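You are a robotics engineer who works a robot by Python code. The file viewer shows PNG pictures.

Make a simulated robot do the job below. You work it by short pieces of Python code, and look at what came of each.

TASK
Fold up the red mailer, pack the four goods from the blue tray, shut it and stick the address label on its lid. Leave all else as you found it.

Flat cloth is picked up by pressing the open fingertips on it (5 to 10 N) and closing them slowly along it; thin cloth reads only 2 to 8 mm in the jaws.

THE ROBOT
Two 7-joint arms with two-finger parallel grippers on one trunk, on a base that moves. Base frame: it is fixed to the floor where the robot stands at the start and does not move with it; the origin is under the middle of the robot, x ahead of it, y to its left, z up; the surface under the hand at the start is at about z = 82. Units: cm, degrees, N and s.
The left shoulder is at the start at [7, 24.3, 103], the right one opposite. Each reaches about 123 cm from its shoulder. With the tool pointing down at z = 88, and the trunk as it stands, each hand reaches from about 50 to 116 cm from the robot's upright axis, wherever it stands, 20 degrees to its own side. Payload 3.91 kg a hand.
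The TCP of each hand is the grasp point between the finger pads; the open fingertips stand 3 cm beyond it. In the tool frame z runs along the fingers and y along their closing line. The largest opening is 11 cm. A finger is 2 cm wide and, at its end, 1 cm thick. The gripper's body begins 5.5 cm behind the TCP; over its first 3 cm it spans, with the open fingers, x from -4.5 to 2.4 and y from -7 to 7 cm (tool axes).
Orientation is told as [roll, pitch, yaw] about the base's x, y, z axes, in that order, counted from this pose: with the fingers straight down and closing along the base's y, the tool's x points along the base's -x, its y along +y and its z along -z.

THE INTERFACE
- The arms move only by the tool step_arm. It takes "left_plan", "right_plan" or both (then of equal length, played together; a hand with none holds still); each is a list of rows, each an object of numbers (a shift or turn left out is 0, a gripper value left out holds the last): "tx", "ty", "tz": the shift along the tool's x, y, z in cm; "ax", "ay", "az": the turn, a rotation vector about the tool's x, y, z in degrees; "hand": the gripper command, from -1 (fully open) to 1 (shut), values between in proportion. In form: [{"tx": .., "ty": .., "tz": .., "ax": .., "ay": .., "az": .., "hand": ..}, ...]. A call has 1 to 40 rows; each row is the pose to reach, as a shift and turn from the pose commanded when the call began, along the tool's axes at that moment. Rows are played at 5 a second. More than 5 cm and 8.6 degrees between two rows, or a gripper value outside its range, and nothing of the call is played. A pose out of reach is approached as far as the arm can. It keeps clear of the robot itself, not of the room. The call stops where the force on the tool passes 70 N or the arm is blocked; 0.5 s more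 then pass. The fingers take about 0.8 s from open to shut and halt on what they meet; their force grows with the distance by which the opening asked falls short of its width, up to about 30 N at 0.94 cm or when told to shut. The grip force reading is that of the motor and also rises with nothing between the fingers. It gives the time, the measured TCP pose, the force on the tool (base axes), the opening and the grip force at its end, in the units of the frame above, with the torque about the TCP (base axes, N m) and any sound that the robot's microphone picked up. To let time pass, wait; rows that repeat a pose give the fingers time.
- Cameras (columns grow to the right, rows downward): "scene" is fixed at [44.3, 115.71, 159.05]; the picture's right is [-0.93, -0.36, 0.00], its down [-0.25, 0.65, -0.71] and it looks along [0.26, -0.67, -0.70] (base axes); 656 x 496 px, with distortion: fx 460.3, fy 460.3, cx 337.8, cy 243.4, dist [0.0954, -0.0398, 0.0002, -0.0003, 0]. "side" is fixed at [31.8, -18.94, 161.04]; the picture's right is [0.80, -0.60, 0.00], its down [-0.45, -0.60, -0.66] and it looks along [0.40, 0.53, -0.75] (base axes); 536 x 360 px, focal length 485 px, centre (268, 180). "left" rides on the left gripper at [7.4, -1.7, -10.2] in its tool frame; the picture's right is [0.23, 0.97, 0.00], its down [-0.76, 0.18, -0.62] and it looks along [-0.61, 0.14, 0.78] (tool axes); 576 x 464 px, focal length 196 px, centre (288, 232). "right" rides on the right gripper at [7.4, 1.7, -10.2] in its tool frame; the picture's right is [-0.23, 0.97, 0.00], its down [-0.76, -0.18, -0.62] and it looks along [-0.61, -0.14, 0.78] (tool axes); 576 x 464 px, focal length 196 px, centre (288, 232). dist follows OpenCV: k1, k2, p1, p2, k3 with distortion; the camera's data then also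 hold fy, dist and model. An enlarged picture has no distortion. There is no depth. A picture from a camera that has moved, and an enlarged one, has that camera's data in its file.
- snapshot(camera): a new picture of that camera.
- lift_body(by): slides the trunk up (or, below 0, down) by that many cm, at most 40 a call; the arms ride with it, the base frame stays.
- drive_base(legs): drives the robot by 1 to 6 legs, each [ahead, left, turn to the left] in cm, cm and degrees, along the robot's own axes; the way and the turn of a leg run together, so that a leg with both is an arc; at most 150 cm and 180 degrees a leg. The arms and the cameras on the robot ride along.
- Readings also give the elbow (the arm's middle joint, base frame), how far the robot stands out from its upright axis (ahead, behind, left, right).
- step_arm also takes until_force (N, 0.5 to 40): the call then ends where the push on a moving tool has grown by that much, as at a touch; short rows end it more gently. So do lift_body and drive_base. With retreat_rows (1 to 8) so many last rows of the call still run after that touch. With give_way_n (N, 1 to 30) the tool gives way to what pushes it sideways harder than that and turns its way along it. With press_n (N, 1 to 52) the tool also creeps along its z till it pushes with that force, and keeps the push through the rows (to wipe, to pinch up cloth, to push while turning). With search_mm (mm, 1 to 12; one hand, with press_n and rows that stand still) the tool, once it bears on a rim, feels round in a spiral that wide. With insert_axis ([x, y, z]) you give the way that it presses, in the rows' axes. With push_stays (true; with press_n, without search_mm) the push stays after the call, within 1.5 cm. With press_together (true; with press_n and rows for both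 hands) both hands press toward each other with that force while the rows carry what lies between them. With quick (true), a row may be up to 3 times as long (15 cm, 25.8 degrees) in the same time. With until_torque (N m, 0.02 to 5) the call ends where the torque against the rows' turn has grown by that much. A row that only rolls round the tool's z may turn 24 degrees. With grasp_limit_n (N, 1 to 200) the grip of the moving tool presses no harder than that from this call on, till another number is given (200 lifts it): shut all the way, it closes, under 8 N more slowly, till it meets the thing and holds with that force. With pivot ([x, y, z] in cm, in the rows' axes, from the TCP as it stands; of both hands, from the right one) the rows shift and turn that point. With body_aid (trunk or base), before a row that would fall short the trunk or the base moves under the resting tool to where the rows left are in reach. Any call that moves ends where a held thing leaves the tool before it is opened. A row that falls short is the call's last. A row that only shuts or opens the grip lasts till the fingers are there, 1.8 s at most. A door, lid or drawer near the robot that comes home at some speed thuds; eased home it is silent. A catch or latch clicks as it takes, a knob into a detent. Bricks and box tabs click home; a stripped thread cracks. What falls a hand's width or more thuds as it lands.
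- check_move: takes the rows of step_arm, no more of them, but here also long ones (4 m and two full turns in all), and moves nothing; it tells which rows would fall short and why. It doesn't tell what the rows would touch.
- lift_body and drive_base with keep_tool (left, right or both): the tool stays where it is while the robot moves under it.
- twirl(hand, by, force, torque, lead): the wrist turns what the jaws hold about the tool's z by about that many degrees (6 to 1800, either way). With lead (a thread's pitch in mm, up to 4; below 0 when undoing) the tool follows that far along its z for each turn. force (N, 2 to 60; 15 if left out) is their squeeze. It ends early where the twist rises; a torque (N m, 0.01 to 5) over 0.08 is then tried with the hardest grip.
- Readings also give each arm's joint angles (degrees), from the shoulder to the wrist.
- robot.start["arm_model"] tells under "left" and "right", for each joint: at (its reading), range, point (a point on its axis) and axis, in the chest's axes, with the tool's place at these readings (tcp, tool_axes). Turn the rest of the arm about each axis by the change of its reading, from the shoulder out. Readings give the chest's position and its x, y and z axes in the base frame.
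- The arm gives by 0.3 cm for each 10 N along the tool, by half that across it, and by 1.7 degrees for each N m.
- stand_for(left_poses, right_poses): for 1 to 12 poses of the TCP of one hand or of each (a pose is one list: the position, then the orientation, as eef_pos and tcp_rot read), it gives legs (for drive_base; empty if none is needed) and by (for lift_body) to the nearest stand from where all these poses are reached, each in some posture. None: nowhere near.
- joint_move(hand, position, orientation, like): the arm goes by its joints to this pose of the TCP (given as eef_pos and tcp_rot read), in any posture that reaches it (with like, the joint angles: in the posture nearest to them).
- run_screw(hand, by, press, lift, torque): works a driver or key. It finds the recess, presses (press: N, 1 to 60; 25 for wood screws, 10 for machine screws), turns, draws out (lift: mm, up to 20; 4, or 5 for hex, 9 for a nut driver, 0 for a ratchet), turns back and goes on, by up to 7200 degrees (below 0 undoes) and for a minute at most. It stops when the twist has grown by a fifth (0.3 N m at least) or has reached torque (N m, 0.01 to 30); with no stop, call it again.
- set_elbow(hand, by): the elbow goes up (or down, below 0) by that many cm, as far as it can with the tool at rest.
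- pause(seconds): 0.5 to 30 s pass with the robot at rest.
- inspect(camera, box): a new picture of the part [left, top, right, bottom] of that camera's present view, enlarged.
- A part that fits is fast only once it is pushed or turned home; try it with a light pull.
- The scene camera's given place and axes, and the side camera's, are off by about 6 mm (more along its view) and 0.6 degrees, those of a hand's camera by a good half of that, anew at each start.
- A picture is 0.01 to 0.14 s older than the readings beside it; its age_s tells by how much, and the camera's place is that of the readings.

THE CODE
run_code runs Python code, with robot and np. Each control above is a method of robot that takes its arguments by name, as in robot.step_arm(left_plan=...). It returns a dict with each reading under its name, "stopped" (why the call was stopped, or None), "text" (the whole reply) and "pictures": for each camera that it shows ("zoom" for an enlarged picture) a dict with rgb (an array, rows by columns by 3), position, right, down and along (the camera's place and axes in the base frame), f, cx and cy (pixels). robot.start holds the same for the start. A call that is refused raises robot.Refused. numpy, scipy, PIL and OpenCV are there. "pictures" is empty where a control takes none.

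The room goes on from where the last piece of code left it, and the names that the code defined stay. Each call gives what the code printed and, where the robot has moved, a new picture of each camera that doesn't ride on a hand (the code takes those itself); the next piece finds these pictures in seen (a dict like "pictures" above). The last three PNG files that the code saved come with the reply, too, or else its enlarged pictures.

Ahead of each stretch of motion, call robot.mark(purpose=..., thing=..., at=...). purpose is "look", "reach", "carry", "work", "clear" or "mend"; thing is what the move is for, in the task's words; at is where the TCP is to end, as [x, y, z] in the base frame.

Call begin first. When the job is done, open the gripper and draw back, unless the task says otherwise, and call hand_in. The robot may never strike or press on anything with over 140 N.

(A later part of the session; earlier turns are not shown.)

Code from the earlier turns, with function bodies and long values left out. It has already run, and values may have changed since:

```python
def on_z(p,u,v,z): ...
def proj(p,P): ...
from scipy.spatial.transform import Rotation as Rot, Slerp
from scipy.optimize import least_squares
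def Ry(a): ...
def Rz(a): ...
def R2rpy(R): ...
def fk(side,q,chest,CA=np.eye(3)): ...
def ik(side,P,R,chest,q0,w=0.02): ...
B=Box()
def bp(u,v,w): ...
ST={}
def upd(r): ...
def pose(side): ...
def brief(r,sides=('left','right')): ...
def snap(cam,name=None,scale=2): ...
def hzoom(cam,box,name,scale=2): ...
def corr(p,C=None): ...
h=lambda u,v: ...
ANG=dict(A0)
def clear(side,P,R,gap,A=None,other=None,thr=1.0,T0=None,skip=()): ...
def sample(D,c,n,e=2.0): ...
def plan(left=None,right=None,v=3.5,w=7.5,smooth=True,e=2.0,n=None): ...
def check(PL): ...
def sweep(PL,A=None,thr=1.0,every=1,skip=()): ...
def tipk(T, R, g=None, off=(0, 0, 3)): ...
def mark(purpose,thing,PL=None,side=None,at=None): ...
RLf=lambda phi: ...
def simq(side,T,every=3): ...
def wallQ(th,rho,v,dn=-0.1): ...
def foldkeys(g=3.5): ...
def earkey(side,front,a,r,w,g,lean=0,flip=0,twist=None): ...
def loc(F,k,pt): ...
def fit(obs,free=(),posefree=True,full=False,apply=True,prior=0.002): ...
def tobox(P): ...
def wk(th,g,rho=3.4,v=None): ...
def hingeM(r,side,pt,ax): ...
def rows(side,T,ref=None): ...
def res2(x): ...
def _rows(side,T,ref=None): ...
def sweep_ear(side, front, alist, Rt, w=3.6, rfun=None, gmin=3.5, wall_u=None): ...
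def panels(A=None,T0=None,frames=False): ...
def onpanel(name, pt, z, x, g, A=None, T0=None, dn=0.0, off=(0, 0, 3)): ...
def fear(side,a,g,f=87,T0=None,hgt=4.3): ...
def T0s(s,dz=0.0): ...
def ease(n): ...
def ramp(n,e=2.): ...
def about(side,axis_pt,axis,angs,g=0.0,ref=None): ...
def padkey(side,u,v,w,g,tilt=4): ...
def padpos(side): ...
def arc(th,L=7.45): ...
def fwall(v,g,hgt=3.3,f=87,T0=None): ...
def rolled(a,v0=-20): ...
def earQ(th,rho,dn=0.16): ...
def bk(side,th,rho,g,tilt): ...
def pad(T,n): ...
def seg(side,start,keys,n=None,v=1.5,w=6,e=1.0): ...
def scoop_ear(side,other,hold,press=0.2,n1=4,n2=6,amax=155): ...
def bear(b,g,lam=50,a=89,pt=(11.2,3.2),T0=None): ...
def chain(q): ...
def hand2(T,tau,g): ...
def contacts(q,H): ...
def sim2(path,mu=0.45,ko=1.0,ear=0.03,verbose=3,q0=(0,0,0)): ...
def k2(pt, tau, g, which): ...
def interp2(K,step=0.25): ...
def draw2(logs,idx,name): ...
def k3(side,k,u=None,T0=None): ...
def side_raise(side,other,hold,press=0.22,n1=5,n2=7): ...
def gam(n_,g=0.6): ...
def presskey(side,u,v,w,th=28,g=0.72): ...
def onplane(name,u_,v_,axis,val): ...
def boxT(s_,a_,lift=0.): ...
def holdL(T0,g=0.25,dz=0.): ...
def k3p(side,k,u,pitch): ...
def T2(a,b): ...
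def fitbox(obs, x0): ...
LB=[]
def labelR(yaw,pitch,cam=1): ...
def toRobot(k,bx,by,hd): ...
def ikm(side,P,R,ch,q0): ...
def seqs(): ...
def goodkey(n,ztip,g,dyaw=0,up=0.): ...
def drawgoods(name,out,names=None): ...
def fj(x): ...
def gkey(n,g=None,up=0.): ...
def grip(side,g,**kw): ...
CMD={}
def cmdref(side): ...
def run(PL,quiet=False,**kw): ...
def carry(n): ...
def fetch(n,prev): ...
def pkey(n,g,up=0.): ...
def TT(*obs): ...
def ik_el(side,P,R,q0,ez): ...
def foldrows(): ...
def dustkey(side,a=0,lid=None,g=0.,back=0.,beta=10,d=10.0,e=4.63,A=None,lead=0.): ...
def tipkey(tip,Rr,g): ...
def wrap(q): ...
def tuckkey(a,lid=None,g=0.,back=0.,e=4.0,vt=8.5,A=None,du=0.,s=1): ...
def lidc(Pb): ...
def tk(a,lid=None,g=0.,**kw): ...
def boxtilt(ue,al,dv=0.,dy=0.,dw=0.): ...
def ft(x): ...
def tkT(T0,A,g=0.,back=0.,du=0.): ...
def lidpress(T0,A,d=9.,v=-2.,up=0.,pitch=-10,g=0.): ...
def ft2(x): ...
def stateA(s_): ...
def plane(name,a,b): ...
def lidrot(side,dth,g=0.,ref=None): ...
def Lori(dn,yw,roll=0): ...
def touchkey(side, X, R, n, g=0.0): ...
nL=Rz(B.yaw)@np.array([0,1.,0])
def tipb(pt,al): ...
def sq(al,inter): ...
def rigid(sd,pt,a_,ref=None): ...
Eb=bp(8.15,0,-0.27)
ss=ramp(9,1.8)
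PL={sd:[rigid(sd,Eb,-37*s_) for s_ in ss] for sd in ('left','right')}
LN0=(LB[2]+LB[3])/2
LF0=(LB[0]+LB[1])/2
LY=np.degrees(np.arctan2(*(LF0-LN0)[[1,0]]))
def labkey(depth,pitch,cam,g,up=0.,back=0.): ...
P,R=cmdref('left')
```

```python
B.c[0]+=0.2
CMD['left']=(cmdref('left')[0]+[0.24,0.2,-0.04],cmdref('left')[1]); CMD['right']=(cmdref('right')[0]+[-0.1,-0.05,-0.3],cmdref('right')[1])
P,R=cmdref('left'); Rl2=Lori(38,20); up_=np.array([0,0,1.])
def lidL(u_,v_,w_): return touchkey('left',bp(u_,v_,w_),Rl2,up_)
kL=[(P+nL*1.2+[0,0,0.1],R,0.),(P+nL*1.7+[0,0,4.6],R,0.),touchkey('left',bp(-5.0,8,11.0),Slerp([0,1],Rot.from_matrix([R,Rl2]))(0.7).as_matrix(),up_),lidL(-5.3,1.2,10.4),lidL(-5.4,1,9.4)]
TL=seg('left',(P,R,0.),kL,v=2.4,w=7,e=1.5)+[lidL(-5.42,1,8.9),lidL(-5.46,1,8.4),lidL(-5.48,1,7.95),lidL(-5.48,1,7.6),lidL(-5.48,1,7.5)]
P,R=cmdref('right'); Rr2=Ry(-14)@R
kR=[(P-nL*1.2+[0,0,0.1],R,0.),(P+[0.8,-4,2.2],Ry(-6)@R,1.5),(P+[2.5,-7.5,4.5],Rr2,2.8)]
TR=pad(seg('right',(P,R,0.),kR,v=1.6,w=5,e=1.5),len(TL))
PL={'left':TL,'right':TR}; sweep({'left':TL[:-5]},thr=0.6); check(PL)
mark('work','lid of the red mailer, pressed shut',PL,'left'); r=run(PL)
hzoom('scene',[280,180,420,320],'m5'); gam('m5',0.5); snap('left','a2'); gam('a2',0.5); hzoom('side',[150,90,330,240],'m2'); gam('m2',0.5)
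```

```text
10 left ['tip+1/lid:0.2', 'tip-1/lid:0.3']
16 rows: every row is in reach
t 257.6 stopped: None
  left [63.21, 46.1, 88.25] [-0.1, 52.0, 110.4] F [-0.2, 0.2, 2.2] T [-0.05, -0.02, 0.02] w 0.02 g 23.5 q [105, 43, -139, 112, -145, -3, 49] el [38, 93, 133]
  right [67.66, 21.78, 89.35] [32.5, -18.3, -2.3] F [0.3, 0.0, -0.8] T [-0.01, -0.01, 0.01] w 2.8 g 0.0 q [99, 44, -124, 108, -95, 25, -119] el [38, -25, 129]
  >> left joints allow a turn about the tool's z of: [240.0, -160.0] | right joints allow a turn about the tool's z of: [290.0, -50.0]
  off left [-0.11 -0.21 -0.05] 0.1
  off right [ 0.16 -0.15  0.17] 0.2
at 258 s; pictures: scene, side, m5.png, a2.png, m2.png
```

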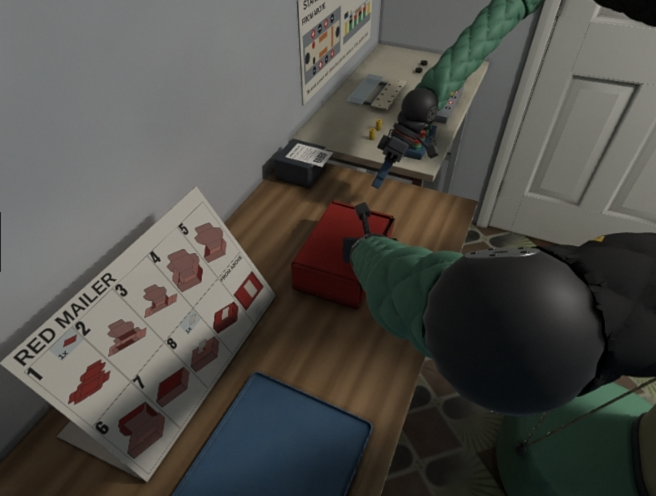

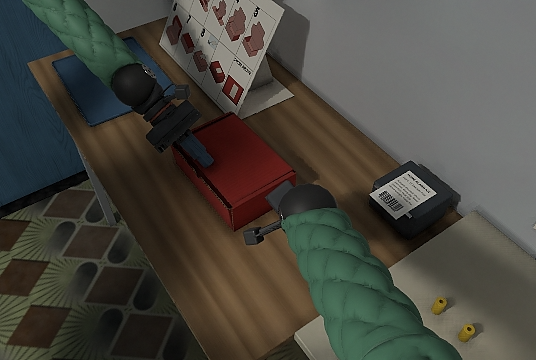

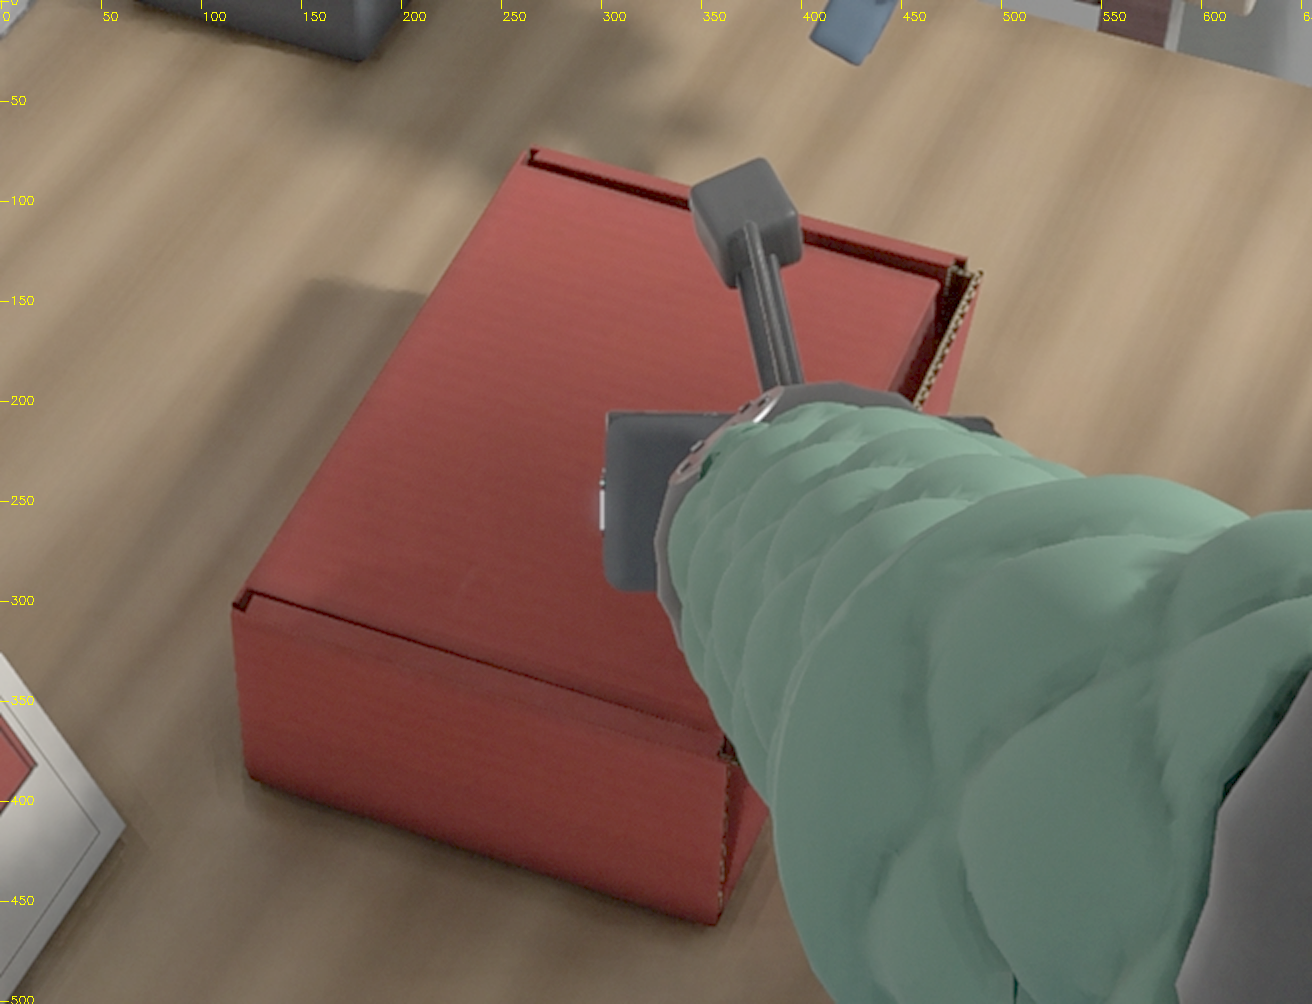

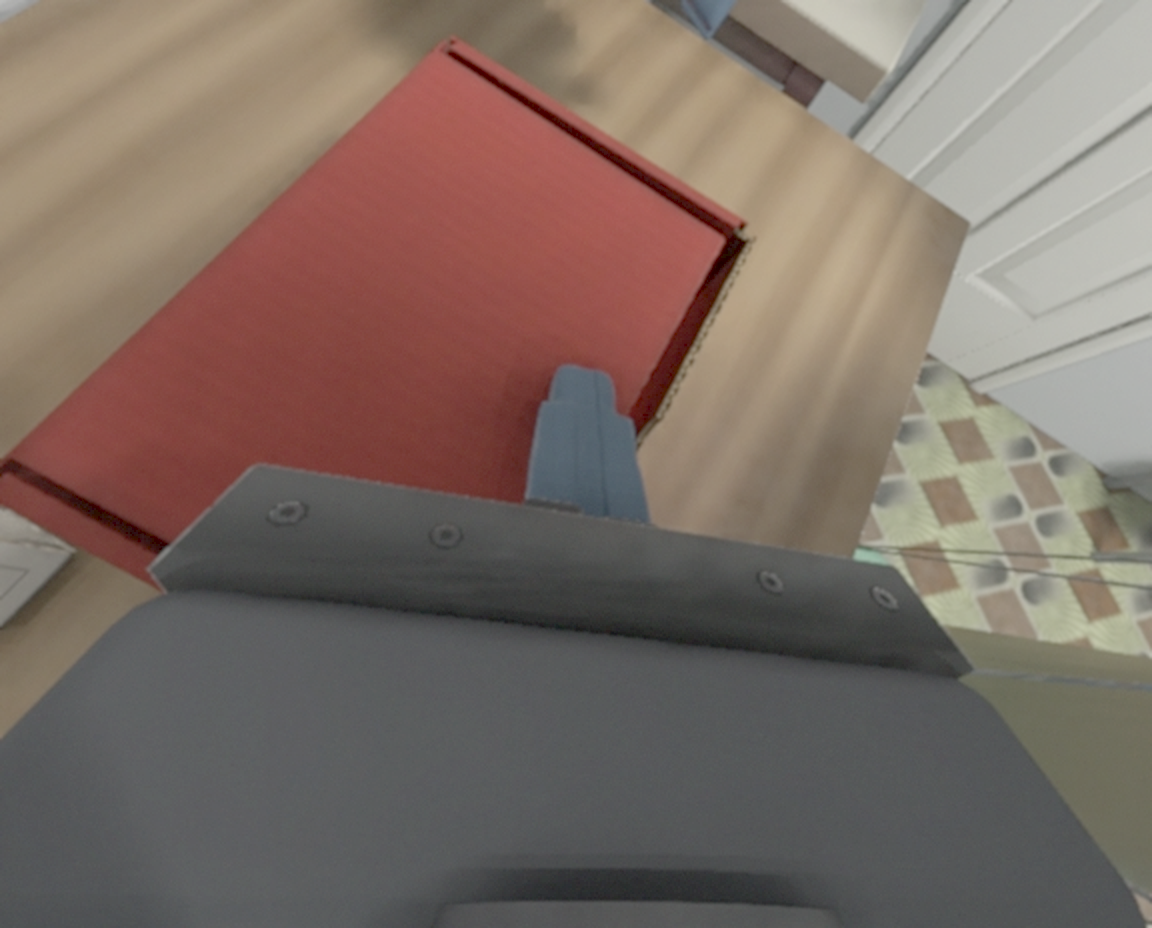

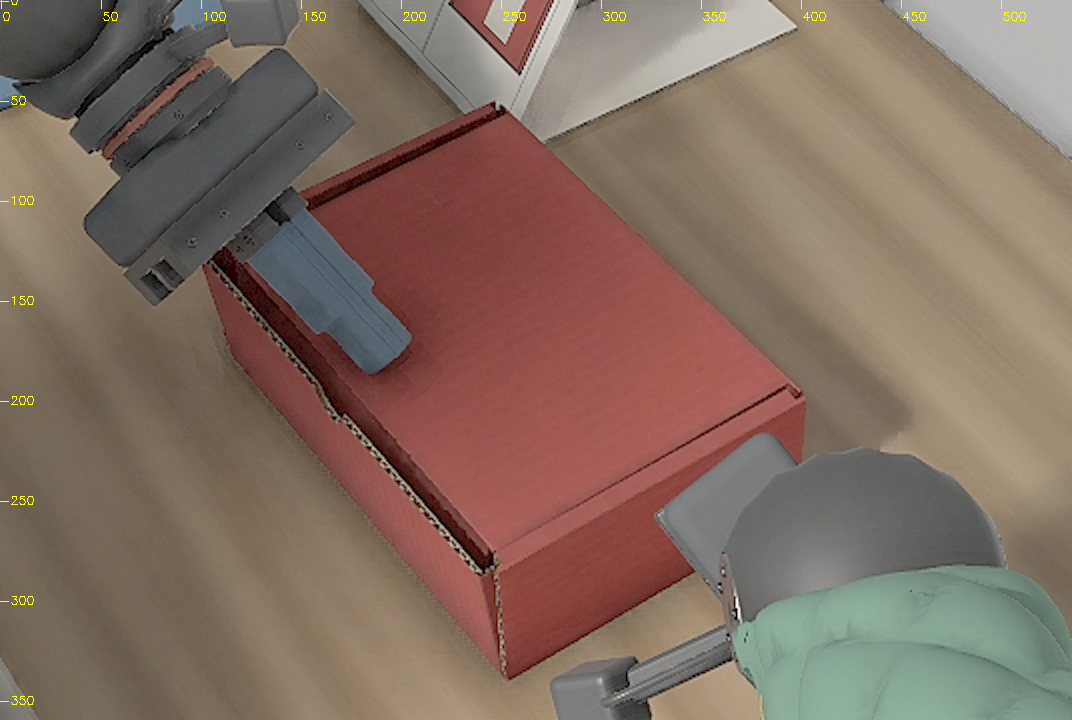

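```python
r1=robot.inspect(camera='scene',box=[280,180,420,320])
r2=robot.inspect(camera='side',box=[150,90,330,240])
r3=robot.inspect(camera='side',box=[355,145,475,250])
```

```text
at 258 s; pictures: 441_zoom.png, 442_zoom.png, 443_zoom.png
```

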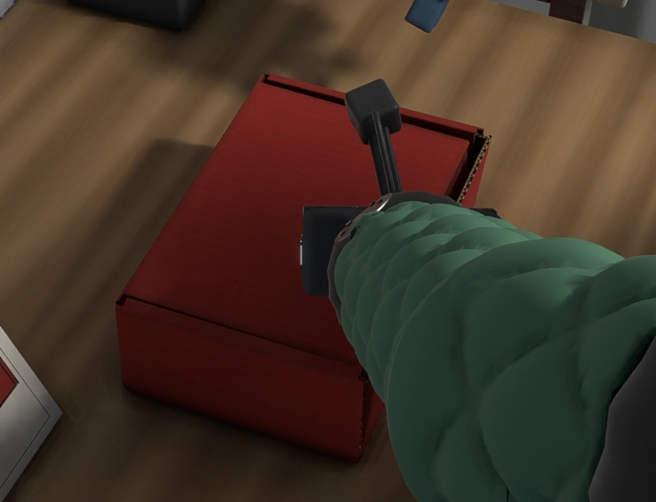

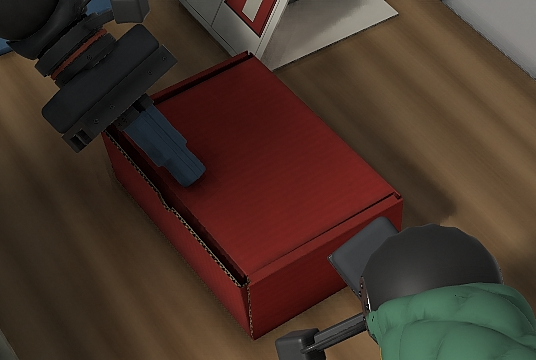

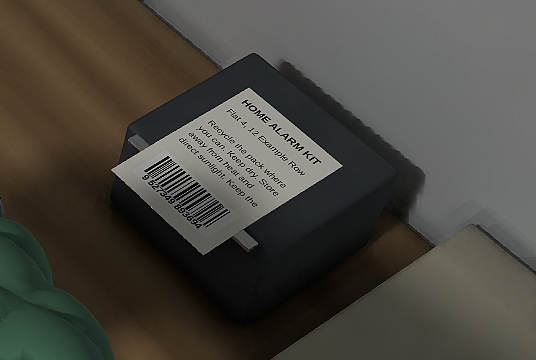

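```python
p1=snap('scene','sc_l0'); p2=snap('side','sd_l0'); p3=snap('right','rt_l0')
print(LN0,LF0,LY,B.c,B.yaw,ANG)
```

```text
[85.34522592 14.65761631 85.50411938] [96.66284053 14.10641042 85.53534597] -2.7882939142939143 [69.42020369 43.7074942  78.25      ] 0.3792894777498087 {'f': np.float64(85.79843259559416), 'b': np.float64(89.71808150657486), 'lid': np.float64(83.85708826685521), 'tuck': 90, 'dL': 86, 'dR': 86, 'eFL': 90, 'eFR': 90, 'eBL': 90, 'eBR': 90, 'oL': 90, 'oR': 90, 's1L': 90, 's2L': 90, 's1R': 90, 's2R': 90}
at 258 s; pictures: sc_l0.png, sd_l0.png, rt_l0.png
```

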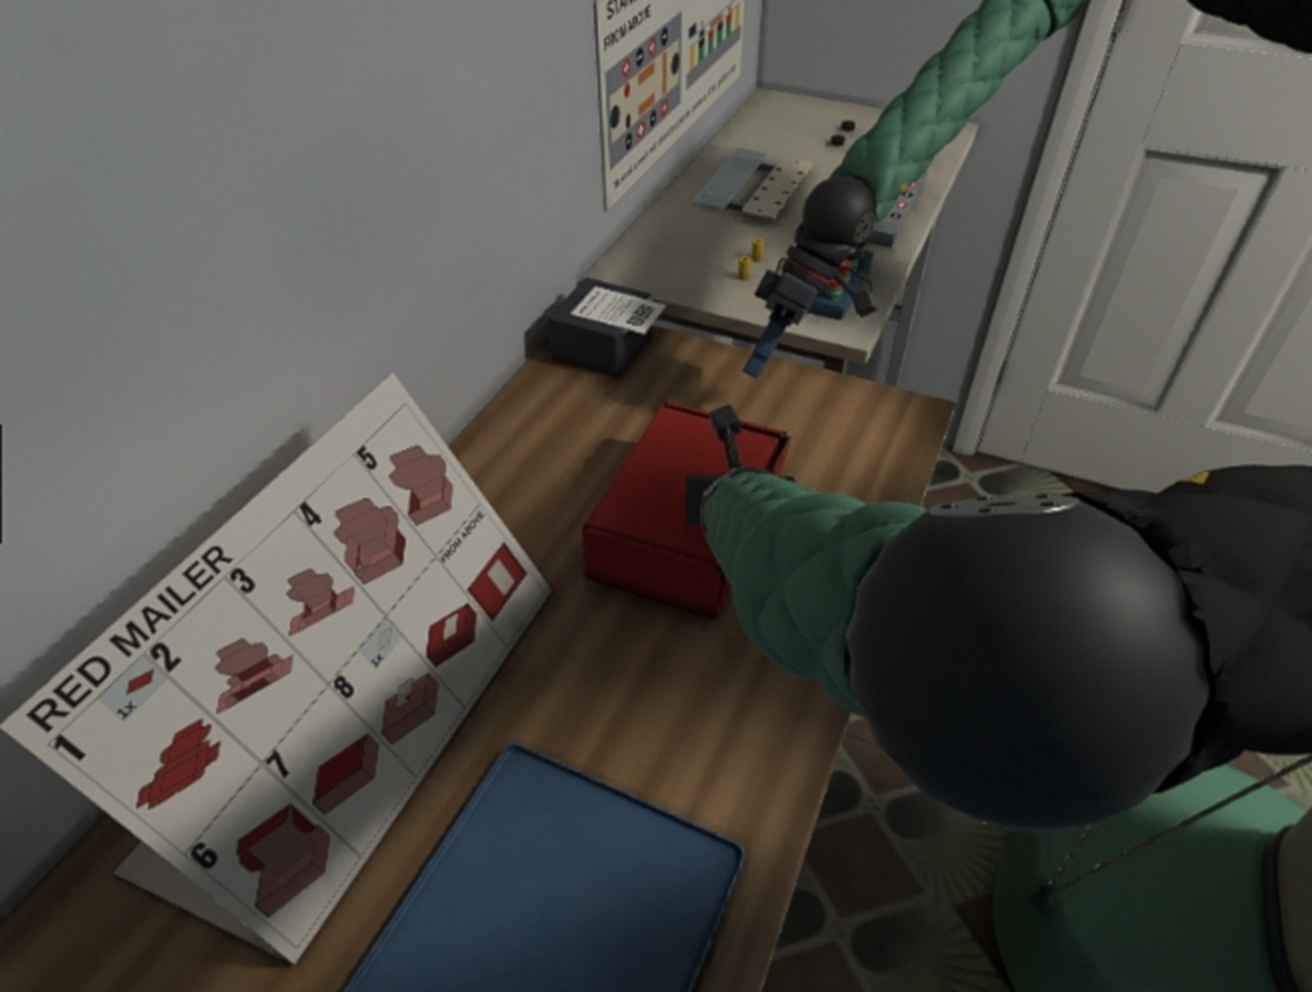

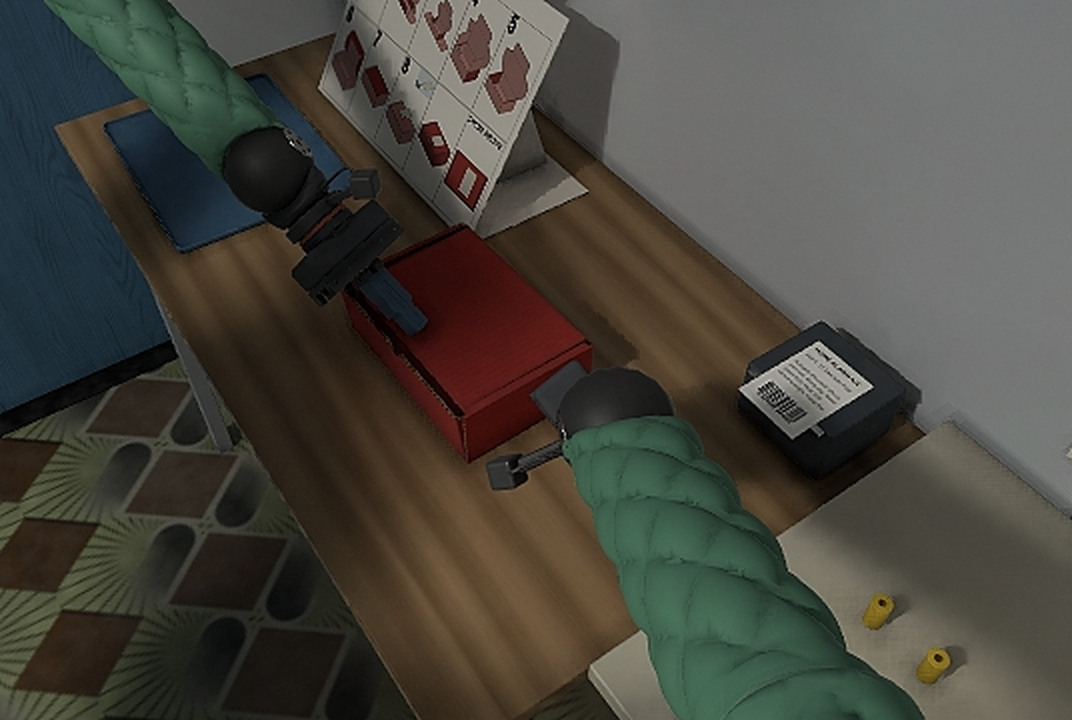

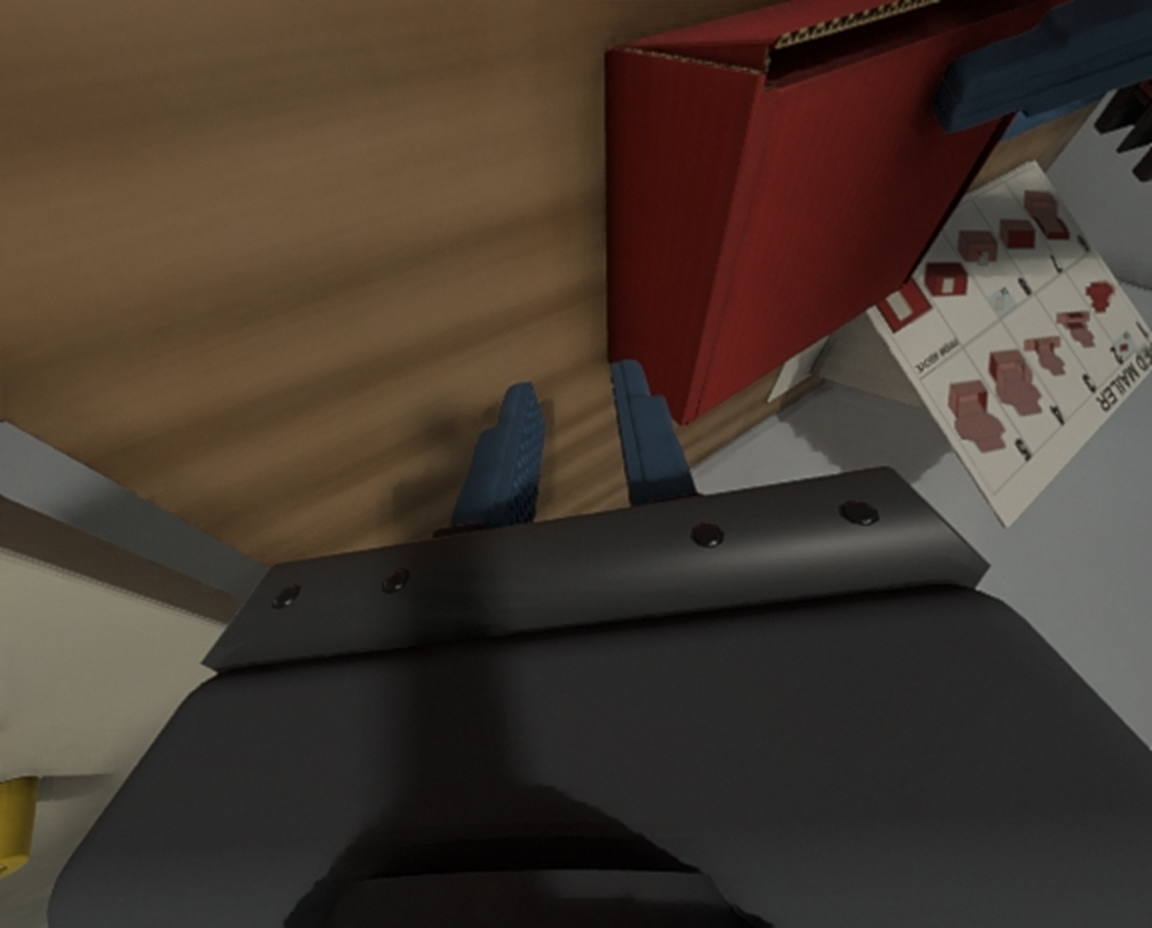

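```python
ANG['lid']=90.5; ANG['tuck']=88
ch=np.array(ST['chest position']); q0=np.array(ST['right_joint angles'],float)
for back,up in ((6,1.5),(6,3),(9,3),(4,1)):
    P,R,g=labkey(1.9,10,1,3.0,up=up,back=back)
    q1,e=ik('right',P,R,ch,np.array([88,33,-128,93,-13,-64,-141.]))
    print('back',back,'up',up,P.round(1),np.round(R2rpy(R),1),q1.round(0),round(e,2))
    for t in np.linspace(0,1,9):
        q=q0+(q1-q0)*t; p,r,pts=fk('right',q,ch)
        print('  ',round(t,2),p.round(1),'z',r[:,2].round(2),'x',r[:,0].round(2),'wr',pts[5].round(0),'el',pts[3].round(0),clear('right',p,r,2.8,other=('left',*pose('left'),0),thr=3))
```

```text
back 6 up 1.5 [78.4 15.  88.6] [ 80.    0.  -92.8] [  90.   36. -129.  103.  -12.  -70. -144.] 0.01
   0.0 [67.5 21.9 90.7] z [ 0.3   0.53 -0.79] x [-0.94  0.04 -0.33] wr [ 62.  12. 106.] el [ 38. -26. 129.] []
   0.12 [67.5 25.3 91.4] z [ 0.31  0.68 -0.66] x [-0.95  0.15 -0.28] wr [ 62.  12. 104.] el [ 39. -25. 128.] []
   0.25 [68.6 27.5 92.4] z [ 0.37  0.77 -0.52] x [-0.93  0.29 -0.22] wr [ 62.  13. 102.] el [ 39. -24. 128.] []
   0.38 [70.5 28.4 93.4] z [ 0.48  0.79 -0.37] x [-0.88  0.45 -0.16] wr [ 61.  13. 101.] el [ 40. -24. 127.] []
   0.5 [72.9 28.  93.9] z [ 0.62  0.74 -0.26] x [-0.78  0.62 -0.09] wr [61. 14. 99.] el [ 41. -23. 126.] []
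   0.62 [75.4 26.2 93.6] z [ 0.76  0.62 -0.18] x [-0.63  0.77 -0.03] wr [61. 14. 97.] el [ 41. -22. 125.] []
   0.75 [77.4 23.2 92.6] z [ 0.89  0.44 -0.14] x [-0.44  0.9   0.02] wr [61. 15. 95.] el [ 42. -21. 124.] []
   0.88 [78.5 19.3 90.8] z [ 0.97  0.21 -0.15] x [-0.21  0.98  0.03] wr [60. 15. 94.] el [ 42. -21. 124.] []
   1.0 [78.4 15.  88.6] z [ 0.98 -0.05 -0.17] x [0.05 1.   0.  ] wr [60. 16. 92.] el [ 43. -20. 123.] []
back 6 up 3 [78.4 15.  90.1] [ 80.    0.  -92.8] [  91.   37. -129.  104.  -11.  -70. -144.] 0.01
   0.0 [67.5 21.9 90.7] z [ 0.3   0.53 -0.79] x [-0.94  0.04 -0.33] wr [ 62.  12. 106.] el [ 38. -26. 129.] []
   0.12 [67.5 25.3 91.6] z [ 0.31  0.68 -0.66] x [-0.95  0.15 -0.28] wr [ 62.  12. 104.] el [ 39. -25. 128.] []
   0.25 [68.5 27.5 92.9] z [ 0.37  0.77 -0.51] x [-0.93  0.29 -0.23] wr [ 62.  13. 103.] el [ 39. -24. 128.] []
   0.38 [70.4 28.5 94. ] z [ 0.48  0.8  -0.37] x [-0.88  0.45 -0.16] wr [ 61.  13. 101.] el [ 40. -24. 127.] []
   0.5 [72.8 28.  94.7] z [ 0.62  0.74 -0.25] x [-0.78  0.62 -0.09] wr [ 61.  14. 100.] el [ 41. -23. 126.] []
   0.62 [75.3 26.2 94.7] z [ 0.76  0.62 -0.17] x [-0.64  0.77 -0.03] wr [61. 14. 98.] el [ 41. -22. 126.] []
   0.75 [77.4 23.2 93.8] z [ 0.89  0.44 -0.14] x [-0.44  0.9   0.02] wr [60. 15. 96.] el [ 42. -22. 125.] []
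   0.88 [78.5 19.3 92.2] z [ 0.97  0.21 -0.14] x [-0.21  0.98  0.03] wr [60. 15. 95.] el [ 42. -21. 124.] []
   1.0 [78.4 15.  90.1] z [ 0.98 -0.05 -0.17] x [0.05 1.   0.  ] wr [60. 16. 93.] el [ 43. -20. 124.] []
back 9 up 3 [75.4 15.1 90.6] [ 80.    0.  -92.8] [  92.   38. -129.  108.  -12.  -73. -145.] 0.02
   0.0 [67.5 21.9 90.7] z [ 0.3   0.53 -0.79] x [-0.94  0.04 -0.33] wr [ 62.  12. 106.] el [ 38. -26. 129.] []
   0.12 [67.1 25.4 91.7] z [ 0.3   0.69 -0.66] x [-0.95  0.15 -0.28] wr [ 61.  12. 104.] el [ 39. -25. 128.] []
   0.25 [67.7 27.8 93.1] z [ 0.36  0.78 -0.5 ] x [-0.93  0.29 -0.23] wr [ 61.  13. 103.] el [ 39. -25. 128.] []
   0.38 [69.2 28.8 94.5] z [ 0.47  0.81 -0.35] x [-0.88  0.45 -0.16] wr [ 60.  13. 101.] el [ 40. -24. 127.] []
   0.5 [71.3 28.3 95.2] z [ 0.61  0.75 -0.23] x [-0.79  0.61 -0.09] wr [ 60.  14. 100.] el [ 40. -23. 127.] []
   0.62 [73.4 26.5 95.2] z [ 0.76  0.63 -0.16] x [-0.64  0.77 -0.02] wr [59. 15. 98.] el [ 41. -23. 126.] []
   0.75 [75.1 23.4 94.3] z [ 0.89  0.44 -0.13] x [-0.44  0.9   0.02] wr [58. 15. 97.] el [ 41. -22. 125.] []
   0.88 [75.9 19.5 92.7] z [ 0.97  0.21 -0.14] x [-0.21  0.98  0.04] wr [58. 16. 95.] el [ 42. -22. 125.] []
   1.0 [75.5 15.1 90.6] z [ 0.98 -0.05 -0.17] x [0.05 1.   0.  ] wr [57. 16. 94.] el [ 42. -21. 124.] []
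back 4 up 1 [80.4 14.9 87.7] [ 80.    0.  -92.8] [  89.   35. -129.  100.  -12.  -68. -143.] 0.01
   0.0 [67.5 21.9 90.7] z [ 0.3   0.53 -0.79] x [-0.94  0.04 -0.33] wr [ 62.  12. 106.] el [ 38. -26. 129.] []
   0.12 [67.8 25.1 91.2] z [ 0.31  0.68 -0.67] x [-0.95  0.15 -0.28] wr [ 62.  12. 104.] el [ 39. -25. 128.] []
   0.25 [69.2 27.3 92.1] z [ 0.37  0.77 -0.53] x [-0.93  0.3  -0.22] wr [ 62.  13. 102.] el [ 40. -24. 127.] []
   0.38 [71.3 28.2 92.9] z [ 0.48  0.79 -0.39] x [-0.88  0.46 -0.16] wr [ 62.  13. 100.] el [ 40. -23. 127.] []
   0.5 [74.  27.7 93.2] z [ 0.62  0.74 -0.27] x [-0.78  0.62 -0.09] wr [62. 14. 98.] el [ 41. -22. 126.] []
   0.62 [76.7 26.  92.9] z [ 0.76  0.62 -0.19] x [-0.63  0.77 -0.03] wr [62. 14. 97.] el [ 42. -22. 125.] []
   0.75 [78.9 23.  91.8] z [ 0.89  0.43 -0.15] x [-0.44  0.9   0.01] wr [62. 15. 95.] el [ 42. -21. 124.] []
   0.88 [80.2 19.2 90. ] z [ 0.97  0.21 -0.15] x [-0.2   0.98  0.03] wr [62. 15. 93.] el [ 43. -20. 123.] []
   1.0 [80.4 14.9 87.7] z [ 0.98 -0.05 -0.17] x [0.05 1.   0.  ] wr [62. 16. 91.] el [ 43. -19. 122.] []
at 258 s; pictures: none, as the robot has not moved
```

```python
P,R,g=labkey(1.9,10,1,2.8,up=0.2,back=5)
print(P.round(2),R2rpy(R))
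mark('reach','address label',at=P)
r=upd(robot.joint_move(hand='right',position=[float(a) for a in P],orientation=[float(a) for a in R2rpy(R)],like=[89,35,-129,101,-12,-69,-143]))
CMD.pop('right',None); brief(r); PG=(P,R)
print('err',(pose('right')[0]-P).round(2),np.degrees(Rot.from_matrix(pose('right')[1].T@R).as_rotvec()).round(1))
p=snap('right','rt_l1')
```

```text
[79.37 14.95 87.09] [ 80.           0.         -92.78829391]
t 260.6 stopped: None
  left [63.22, 46.12, 88.2] [-0.1, 52.0, 110.4] F [0.0, -0.2, 0.7] T [0.02, 0.02, 0.0] w 0.02 g 23.2 q [105, 43, -139, 112, -146, -3, 50] el [38, 94, 133]
  right [79.26, 14.9, 86.97] [80.0, -0.1, -92.3] F [-0.2, -0.6, 0.2] T [0.02, -0.01, 0.0] w 2.8 g 0.1 q [89, 37, -128, 102, -14, -70, -144] el [42, -20, 122]
err [-0.11 -0.05 -0.12] [ 0.  -0.5  0.2]
at 261 s; pictures: scene, side, rt_l1.png
```

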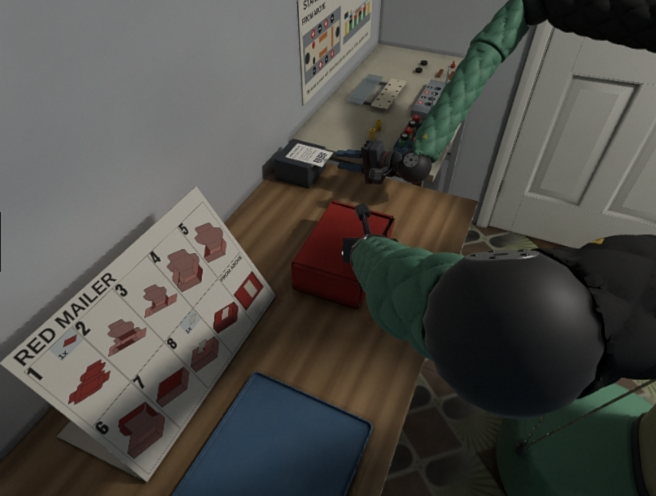

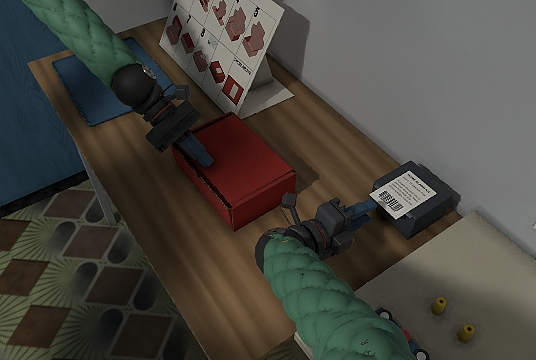

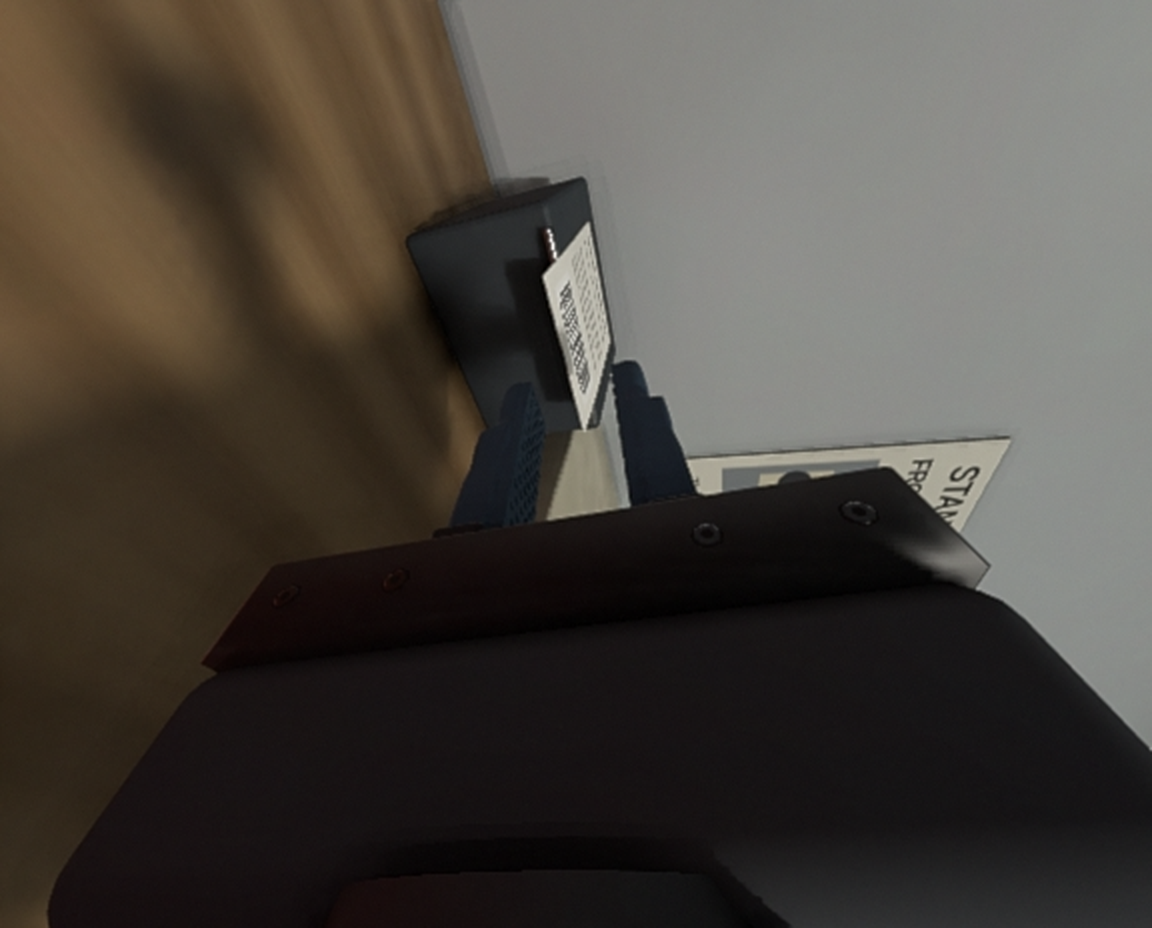

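```python
pz=hzoom('right',[235,85,355,235],'rt_l2',scale=2)
q=corr(pz)
e=Rz(LY)@np.array([0,3.75,0])
C=np.array([LN0+e,LN0-e,LF0-e,LF0+e])
print(pz['rgb'].shape, proj(q,C).round(1)*2)
from PIL import Image, ImageDraw
im=Image.fromarray(pz['rgb']).resize((pz['rgb'].shape[1]*2,pz['rgb'].shape[0]*2),Image.LANCZOS); d=ImageDraw.Draw(im)
for u_,v_ in proj(q,C)*2+0.5: d.ellipse([u_-3,v_-3,u_+3,v_+3],outline=(0,255,0))
im.save('rt_l2o.png')
```

```text
(464, 576, 3) [[450.  335.8]
 [571.4 823.2]
 [643.8 538.4]
 [580.  172.2]]
at 261 s; pictures: rt_l2.png, rt_l2o.png
```

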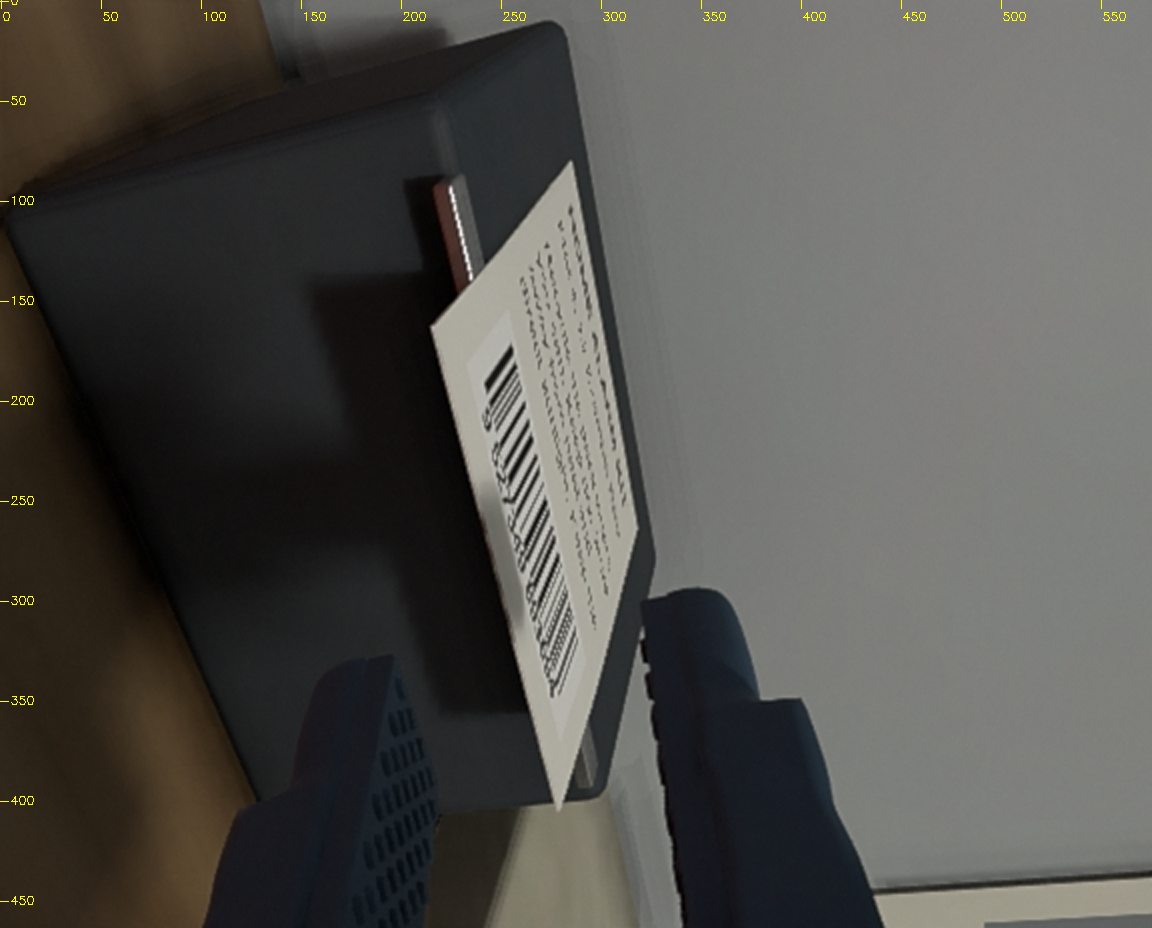

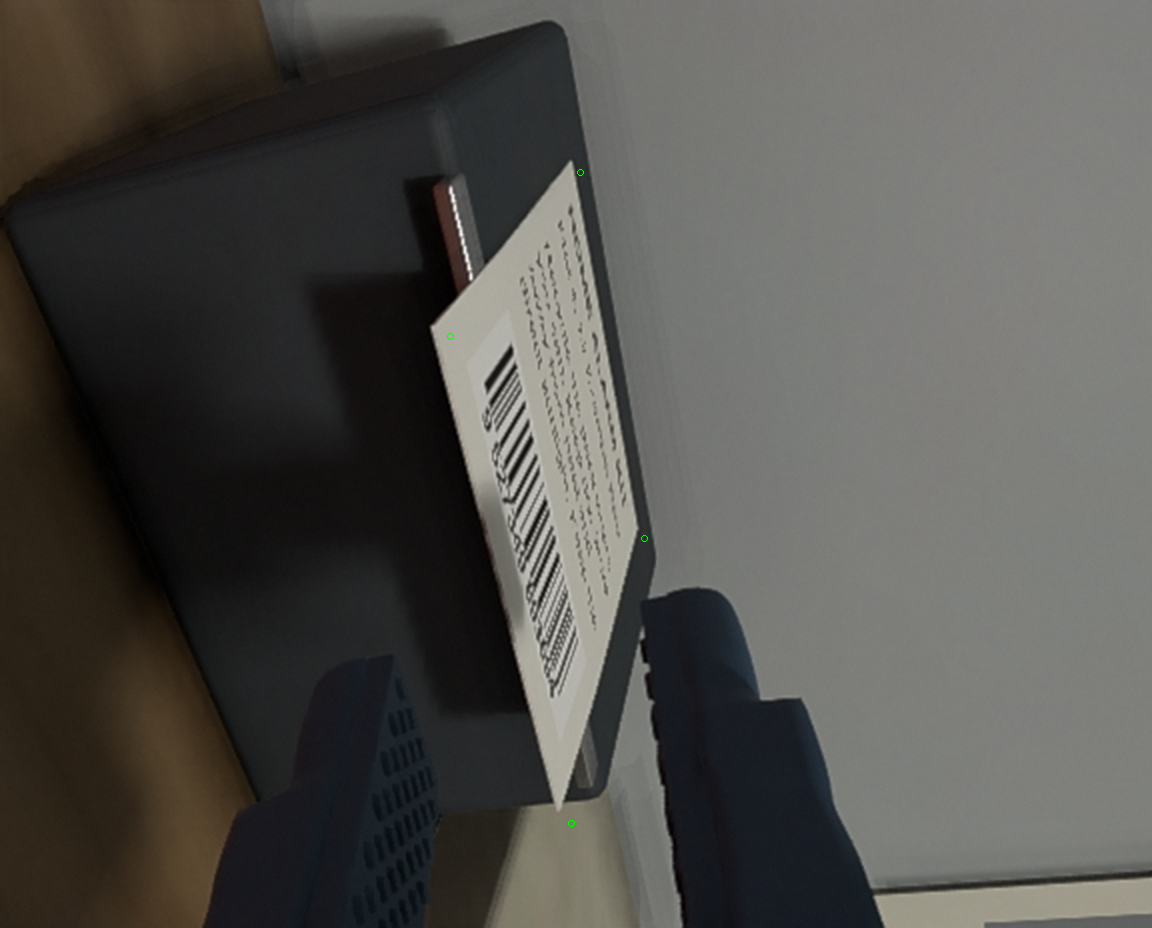

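```python
obs=np.array([h(430,326),h(558,812),h(638,529),h(572,160)])
def lab_c(x):
    R_=Rz(x[3]); e=R_@np.array([0,3.75,0]); N=np.array(x[:3]); F=N+R_@np.array([11.3,0,0])
    return np.array([N+e,N-e,F-e,F+e])
s=least_squares(lambda x:np.r_[(proj(q,lab_c(x))-obs).ravel(),(x[:3]-LN0)*3,(x[3]-LY)*2],np.r_[LN0,LY])
print(s.x.round(2),s.fun.round(1))
# peel bar front corners (upper front edge)
for uv in ((448,183),(581,789)):
    print(on_z(q,*h(*uv),s.x[2]-0.05).round(2))
print('fingertips proj', (proj(q,[pose('right')[0]+pose('right')[1]@np.array([a,b,3]) for a in (1,-1) for b in (1.4,-1.4)])*2).round(0))
```

```text
[85.38 14.83 85.33 -2.4 ] [ 1.9 -1.   0.9  0.9 -2.   0.2 -2.3  0.3  0.1  0.5 -0.5  0.8]
[87.99 19.63 85.28]
[86.97 10.28 85.28]
fingertips proj [[647. 621.]
 [414. 670.]
 [674. 766.]
 [458. 808.]]
at 261 s; pictures: none, as the robot has not moved
```

```python
LN0=np.array([85.38,14.8,85.35]); LY=-2.6
CMD['right']=PG
K=[labkey(1.7,5,1,2.4,up=0.1,back=2.0),labkey(1.7,4,1,1.8,up=0.08)]
T=seg('right',(*PG,2.8),K,v=1.2,w=4)
P,R,g=T[-1]
T+=[(P,R,0.9),(P,R,0.0)]
PL={'right':T}; check(PL); sweep(PL,thr=1.0)
print([ (np.round(t[0],1).tolist(),round(t[2],1)) for t in T])
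mark('reach','address label',PL)
r=run(PL)
pz=hzoom('right',[215,110,375,270],'rt_l3',scale=2)
r3=robot.inspect(camera='side',box=[355,145,475,250])
```

```text
8 rows: every row is in reach
[([79.8, 14.9, 86.8], 2.7), ([80.7, 14.9, 86.4], 2.6), ([81.6, 14.9, 86.0], 2.5), ([82.6, 14.9, 85.8], 2.2), ([83.6, 14.9, 85.7], 1.9), ([84.1, 14.9, 85.6], 1.8), ([84.1, 14.9, 85.6], 0.9), ([84.1, 14.9, 85.6], 0.0)]
t 262.9 stopped: None
  left [63.16, 46.13, 88.24] [-0.1, 52.0, 110.4] F [-0.2, -0.1, -0.1] T [-0.02, 0.01, -0.04] w 0.02 g 23.2 q [105, 43, -139, 112, -147, -3, 50] el [38, 93, 133]
  right [83.93, 14.88, 85.9] [86.4, 0.0, -92.6] F [-0.3, -0.5, 4.5] T [-0.07, -0.28, 0.02] w 0.0 g 30.2 q [86, 34, -127, 94, -20, -70, -140] el [44, -17, 119]
  >> right joints allow a turn about the tool's z of: [360.0, -40.0] | left_mean force: [-0.31, -0.21, 0.7] | right_mean force: [-0.24, -0.24, 3.01]
  off right [-0.16  0.02  0.26] 0.4
at 263 s; pictures: scene, side, rt_l3.png
```

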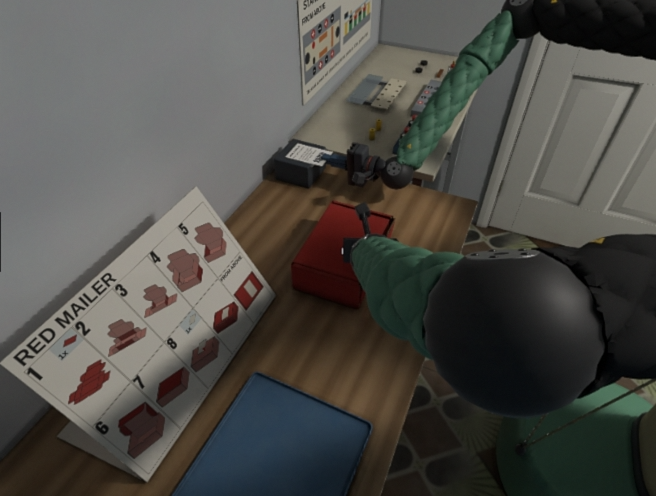

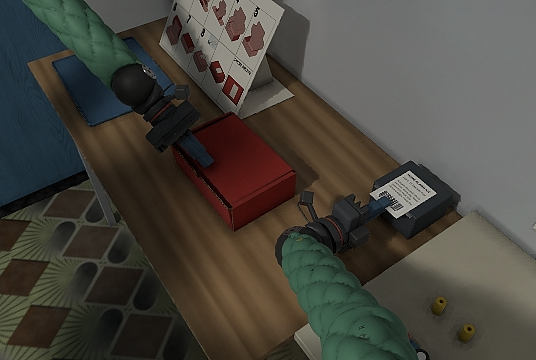

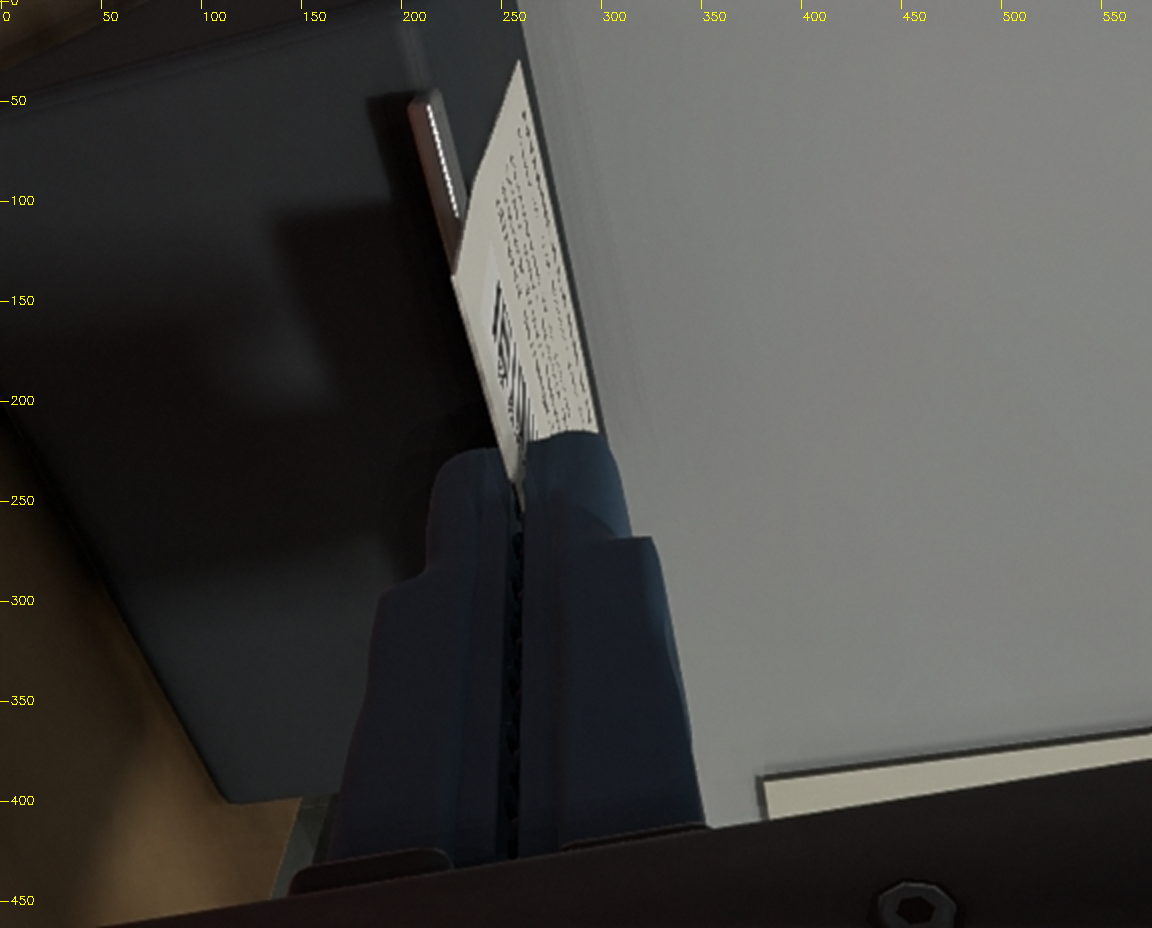

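```python
P0,R0_=CMD['right']
d=Rz(LY)@np.array([-1,0,0.]); zup=np.array([0,0,1.])
K=[(P0+d*0.8+zup*0.9,R0_,0),(P0+d*4.0+zup*3.2,R0_,0)]
T=seg('right',(P0,R0_,0),K,v=0.5,w=4)
PL={'right':T}; check(PL); sweep(PL,thr=1.0)
mark('work','address label',PL)
r=run(PL,until_force=10)
pz=hzoom('right',[195,90,395,290],'rt_l4',scale=2)
r3=robot.inspect(camera='side',box=[335,135,475,250]); r4=robot.inspect(camera='scene',box=[262,118,372,196])
```

```text
12 rows: every row is in reach
t 265.7 stopped: None
  left [63.21, 46.12, 88.21] [-0.1, 52.0, 110.4] F [-0.3, -0.2, 1.1] T [-0.02, 0.03, 0.02] w 0.02 g 23.2 q [105, 43, -139, 112, -147, -3, 50] el [38, 93, 133]
  right [80.03, 15.03, 88.61] [86.0, 0.0, -92.5] F [0.4, 0.2, -0.9] T [0.0, 0.0, -0.01] w 0.0 g 29.8 q [89, 36, -127, 101, -19, -73, -142] el [42, -20, 121]
  >> right joints allow a turn about the tool's z of: [360.0, -40.0]
  off right [-0.06 -0.01 -0.23] 0.1
at 266 s; pictures: scene, side, rt_l4.png
```

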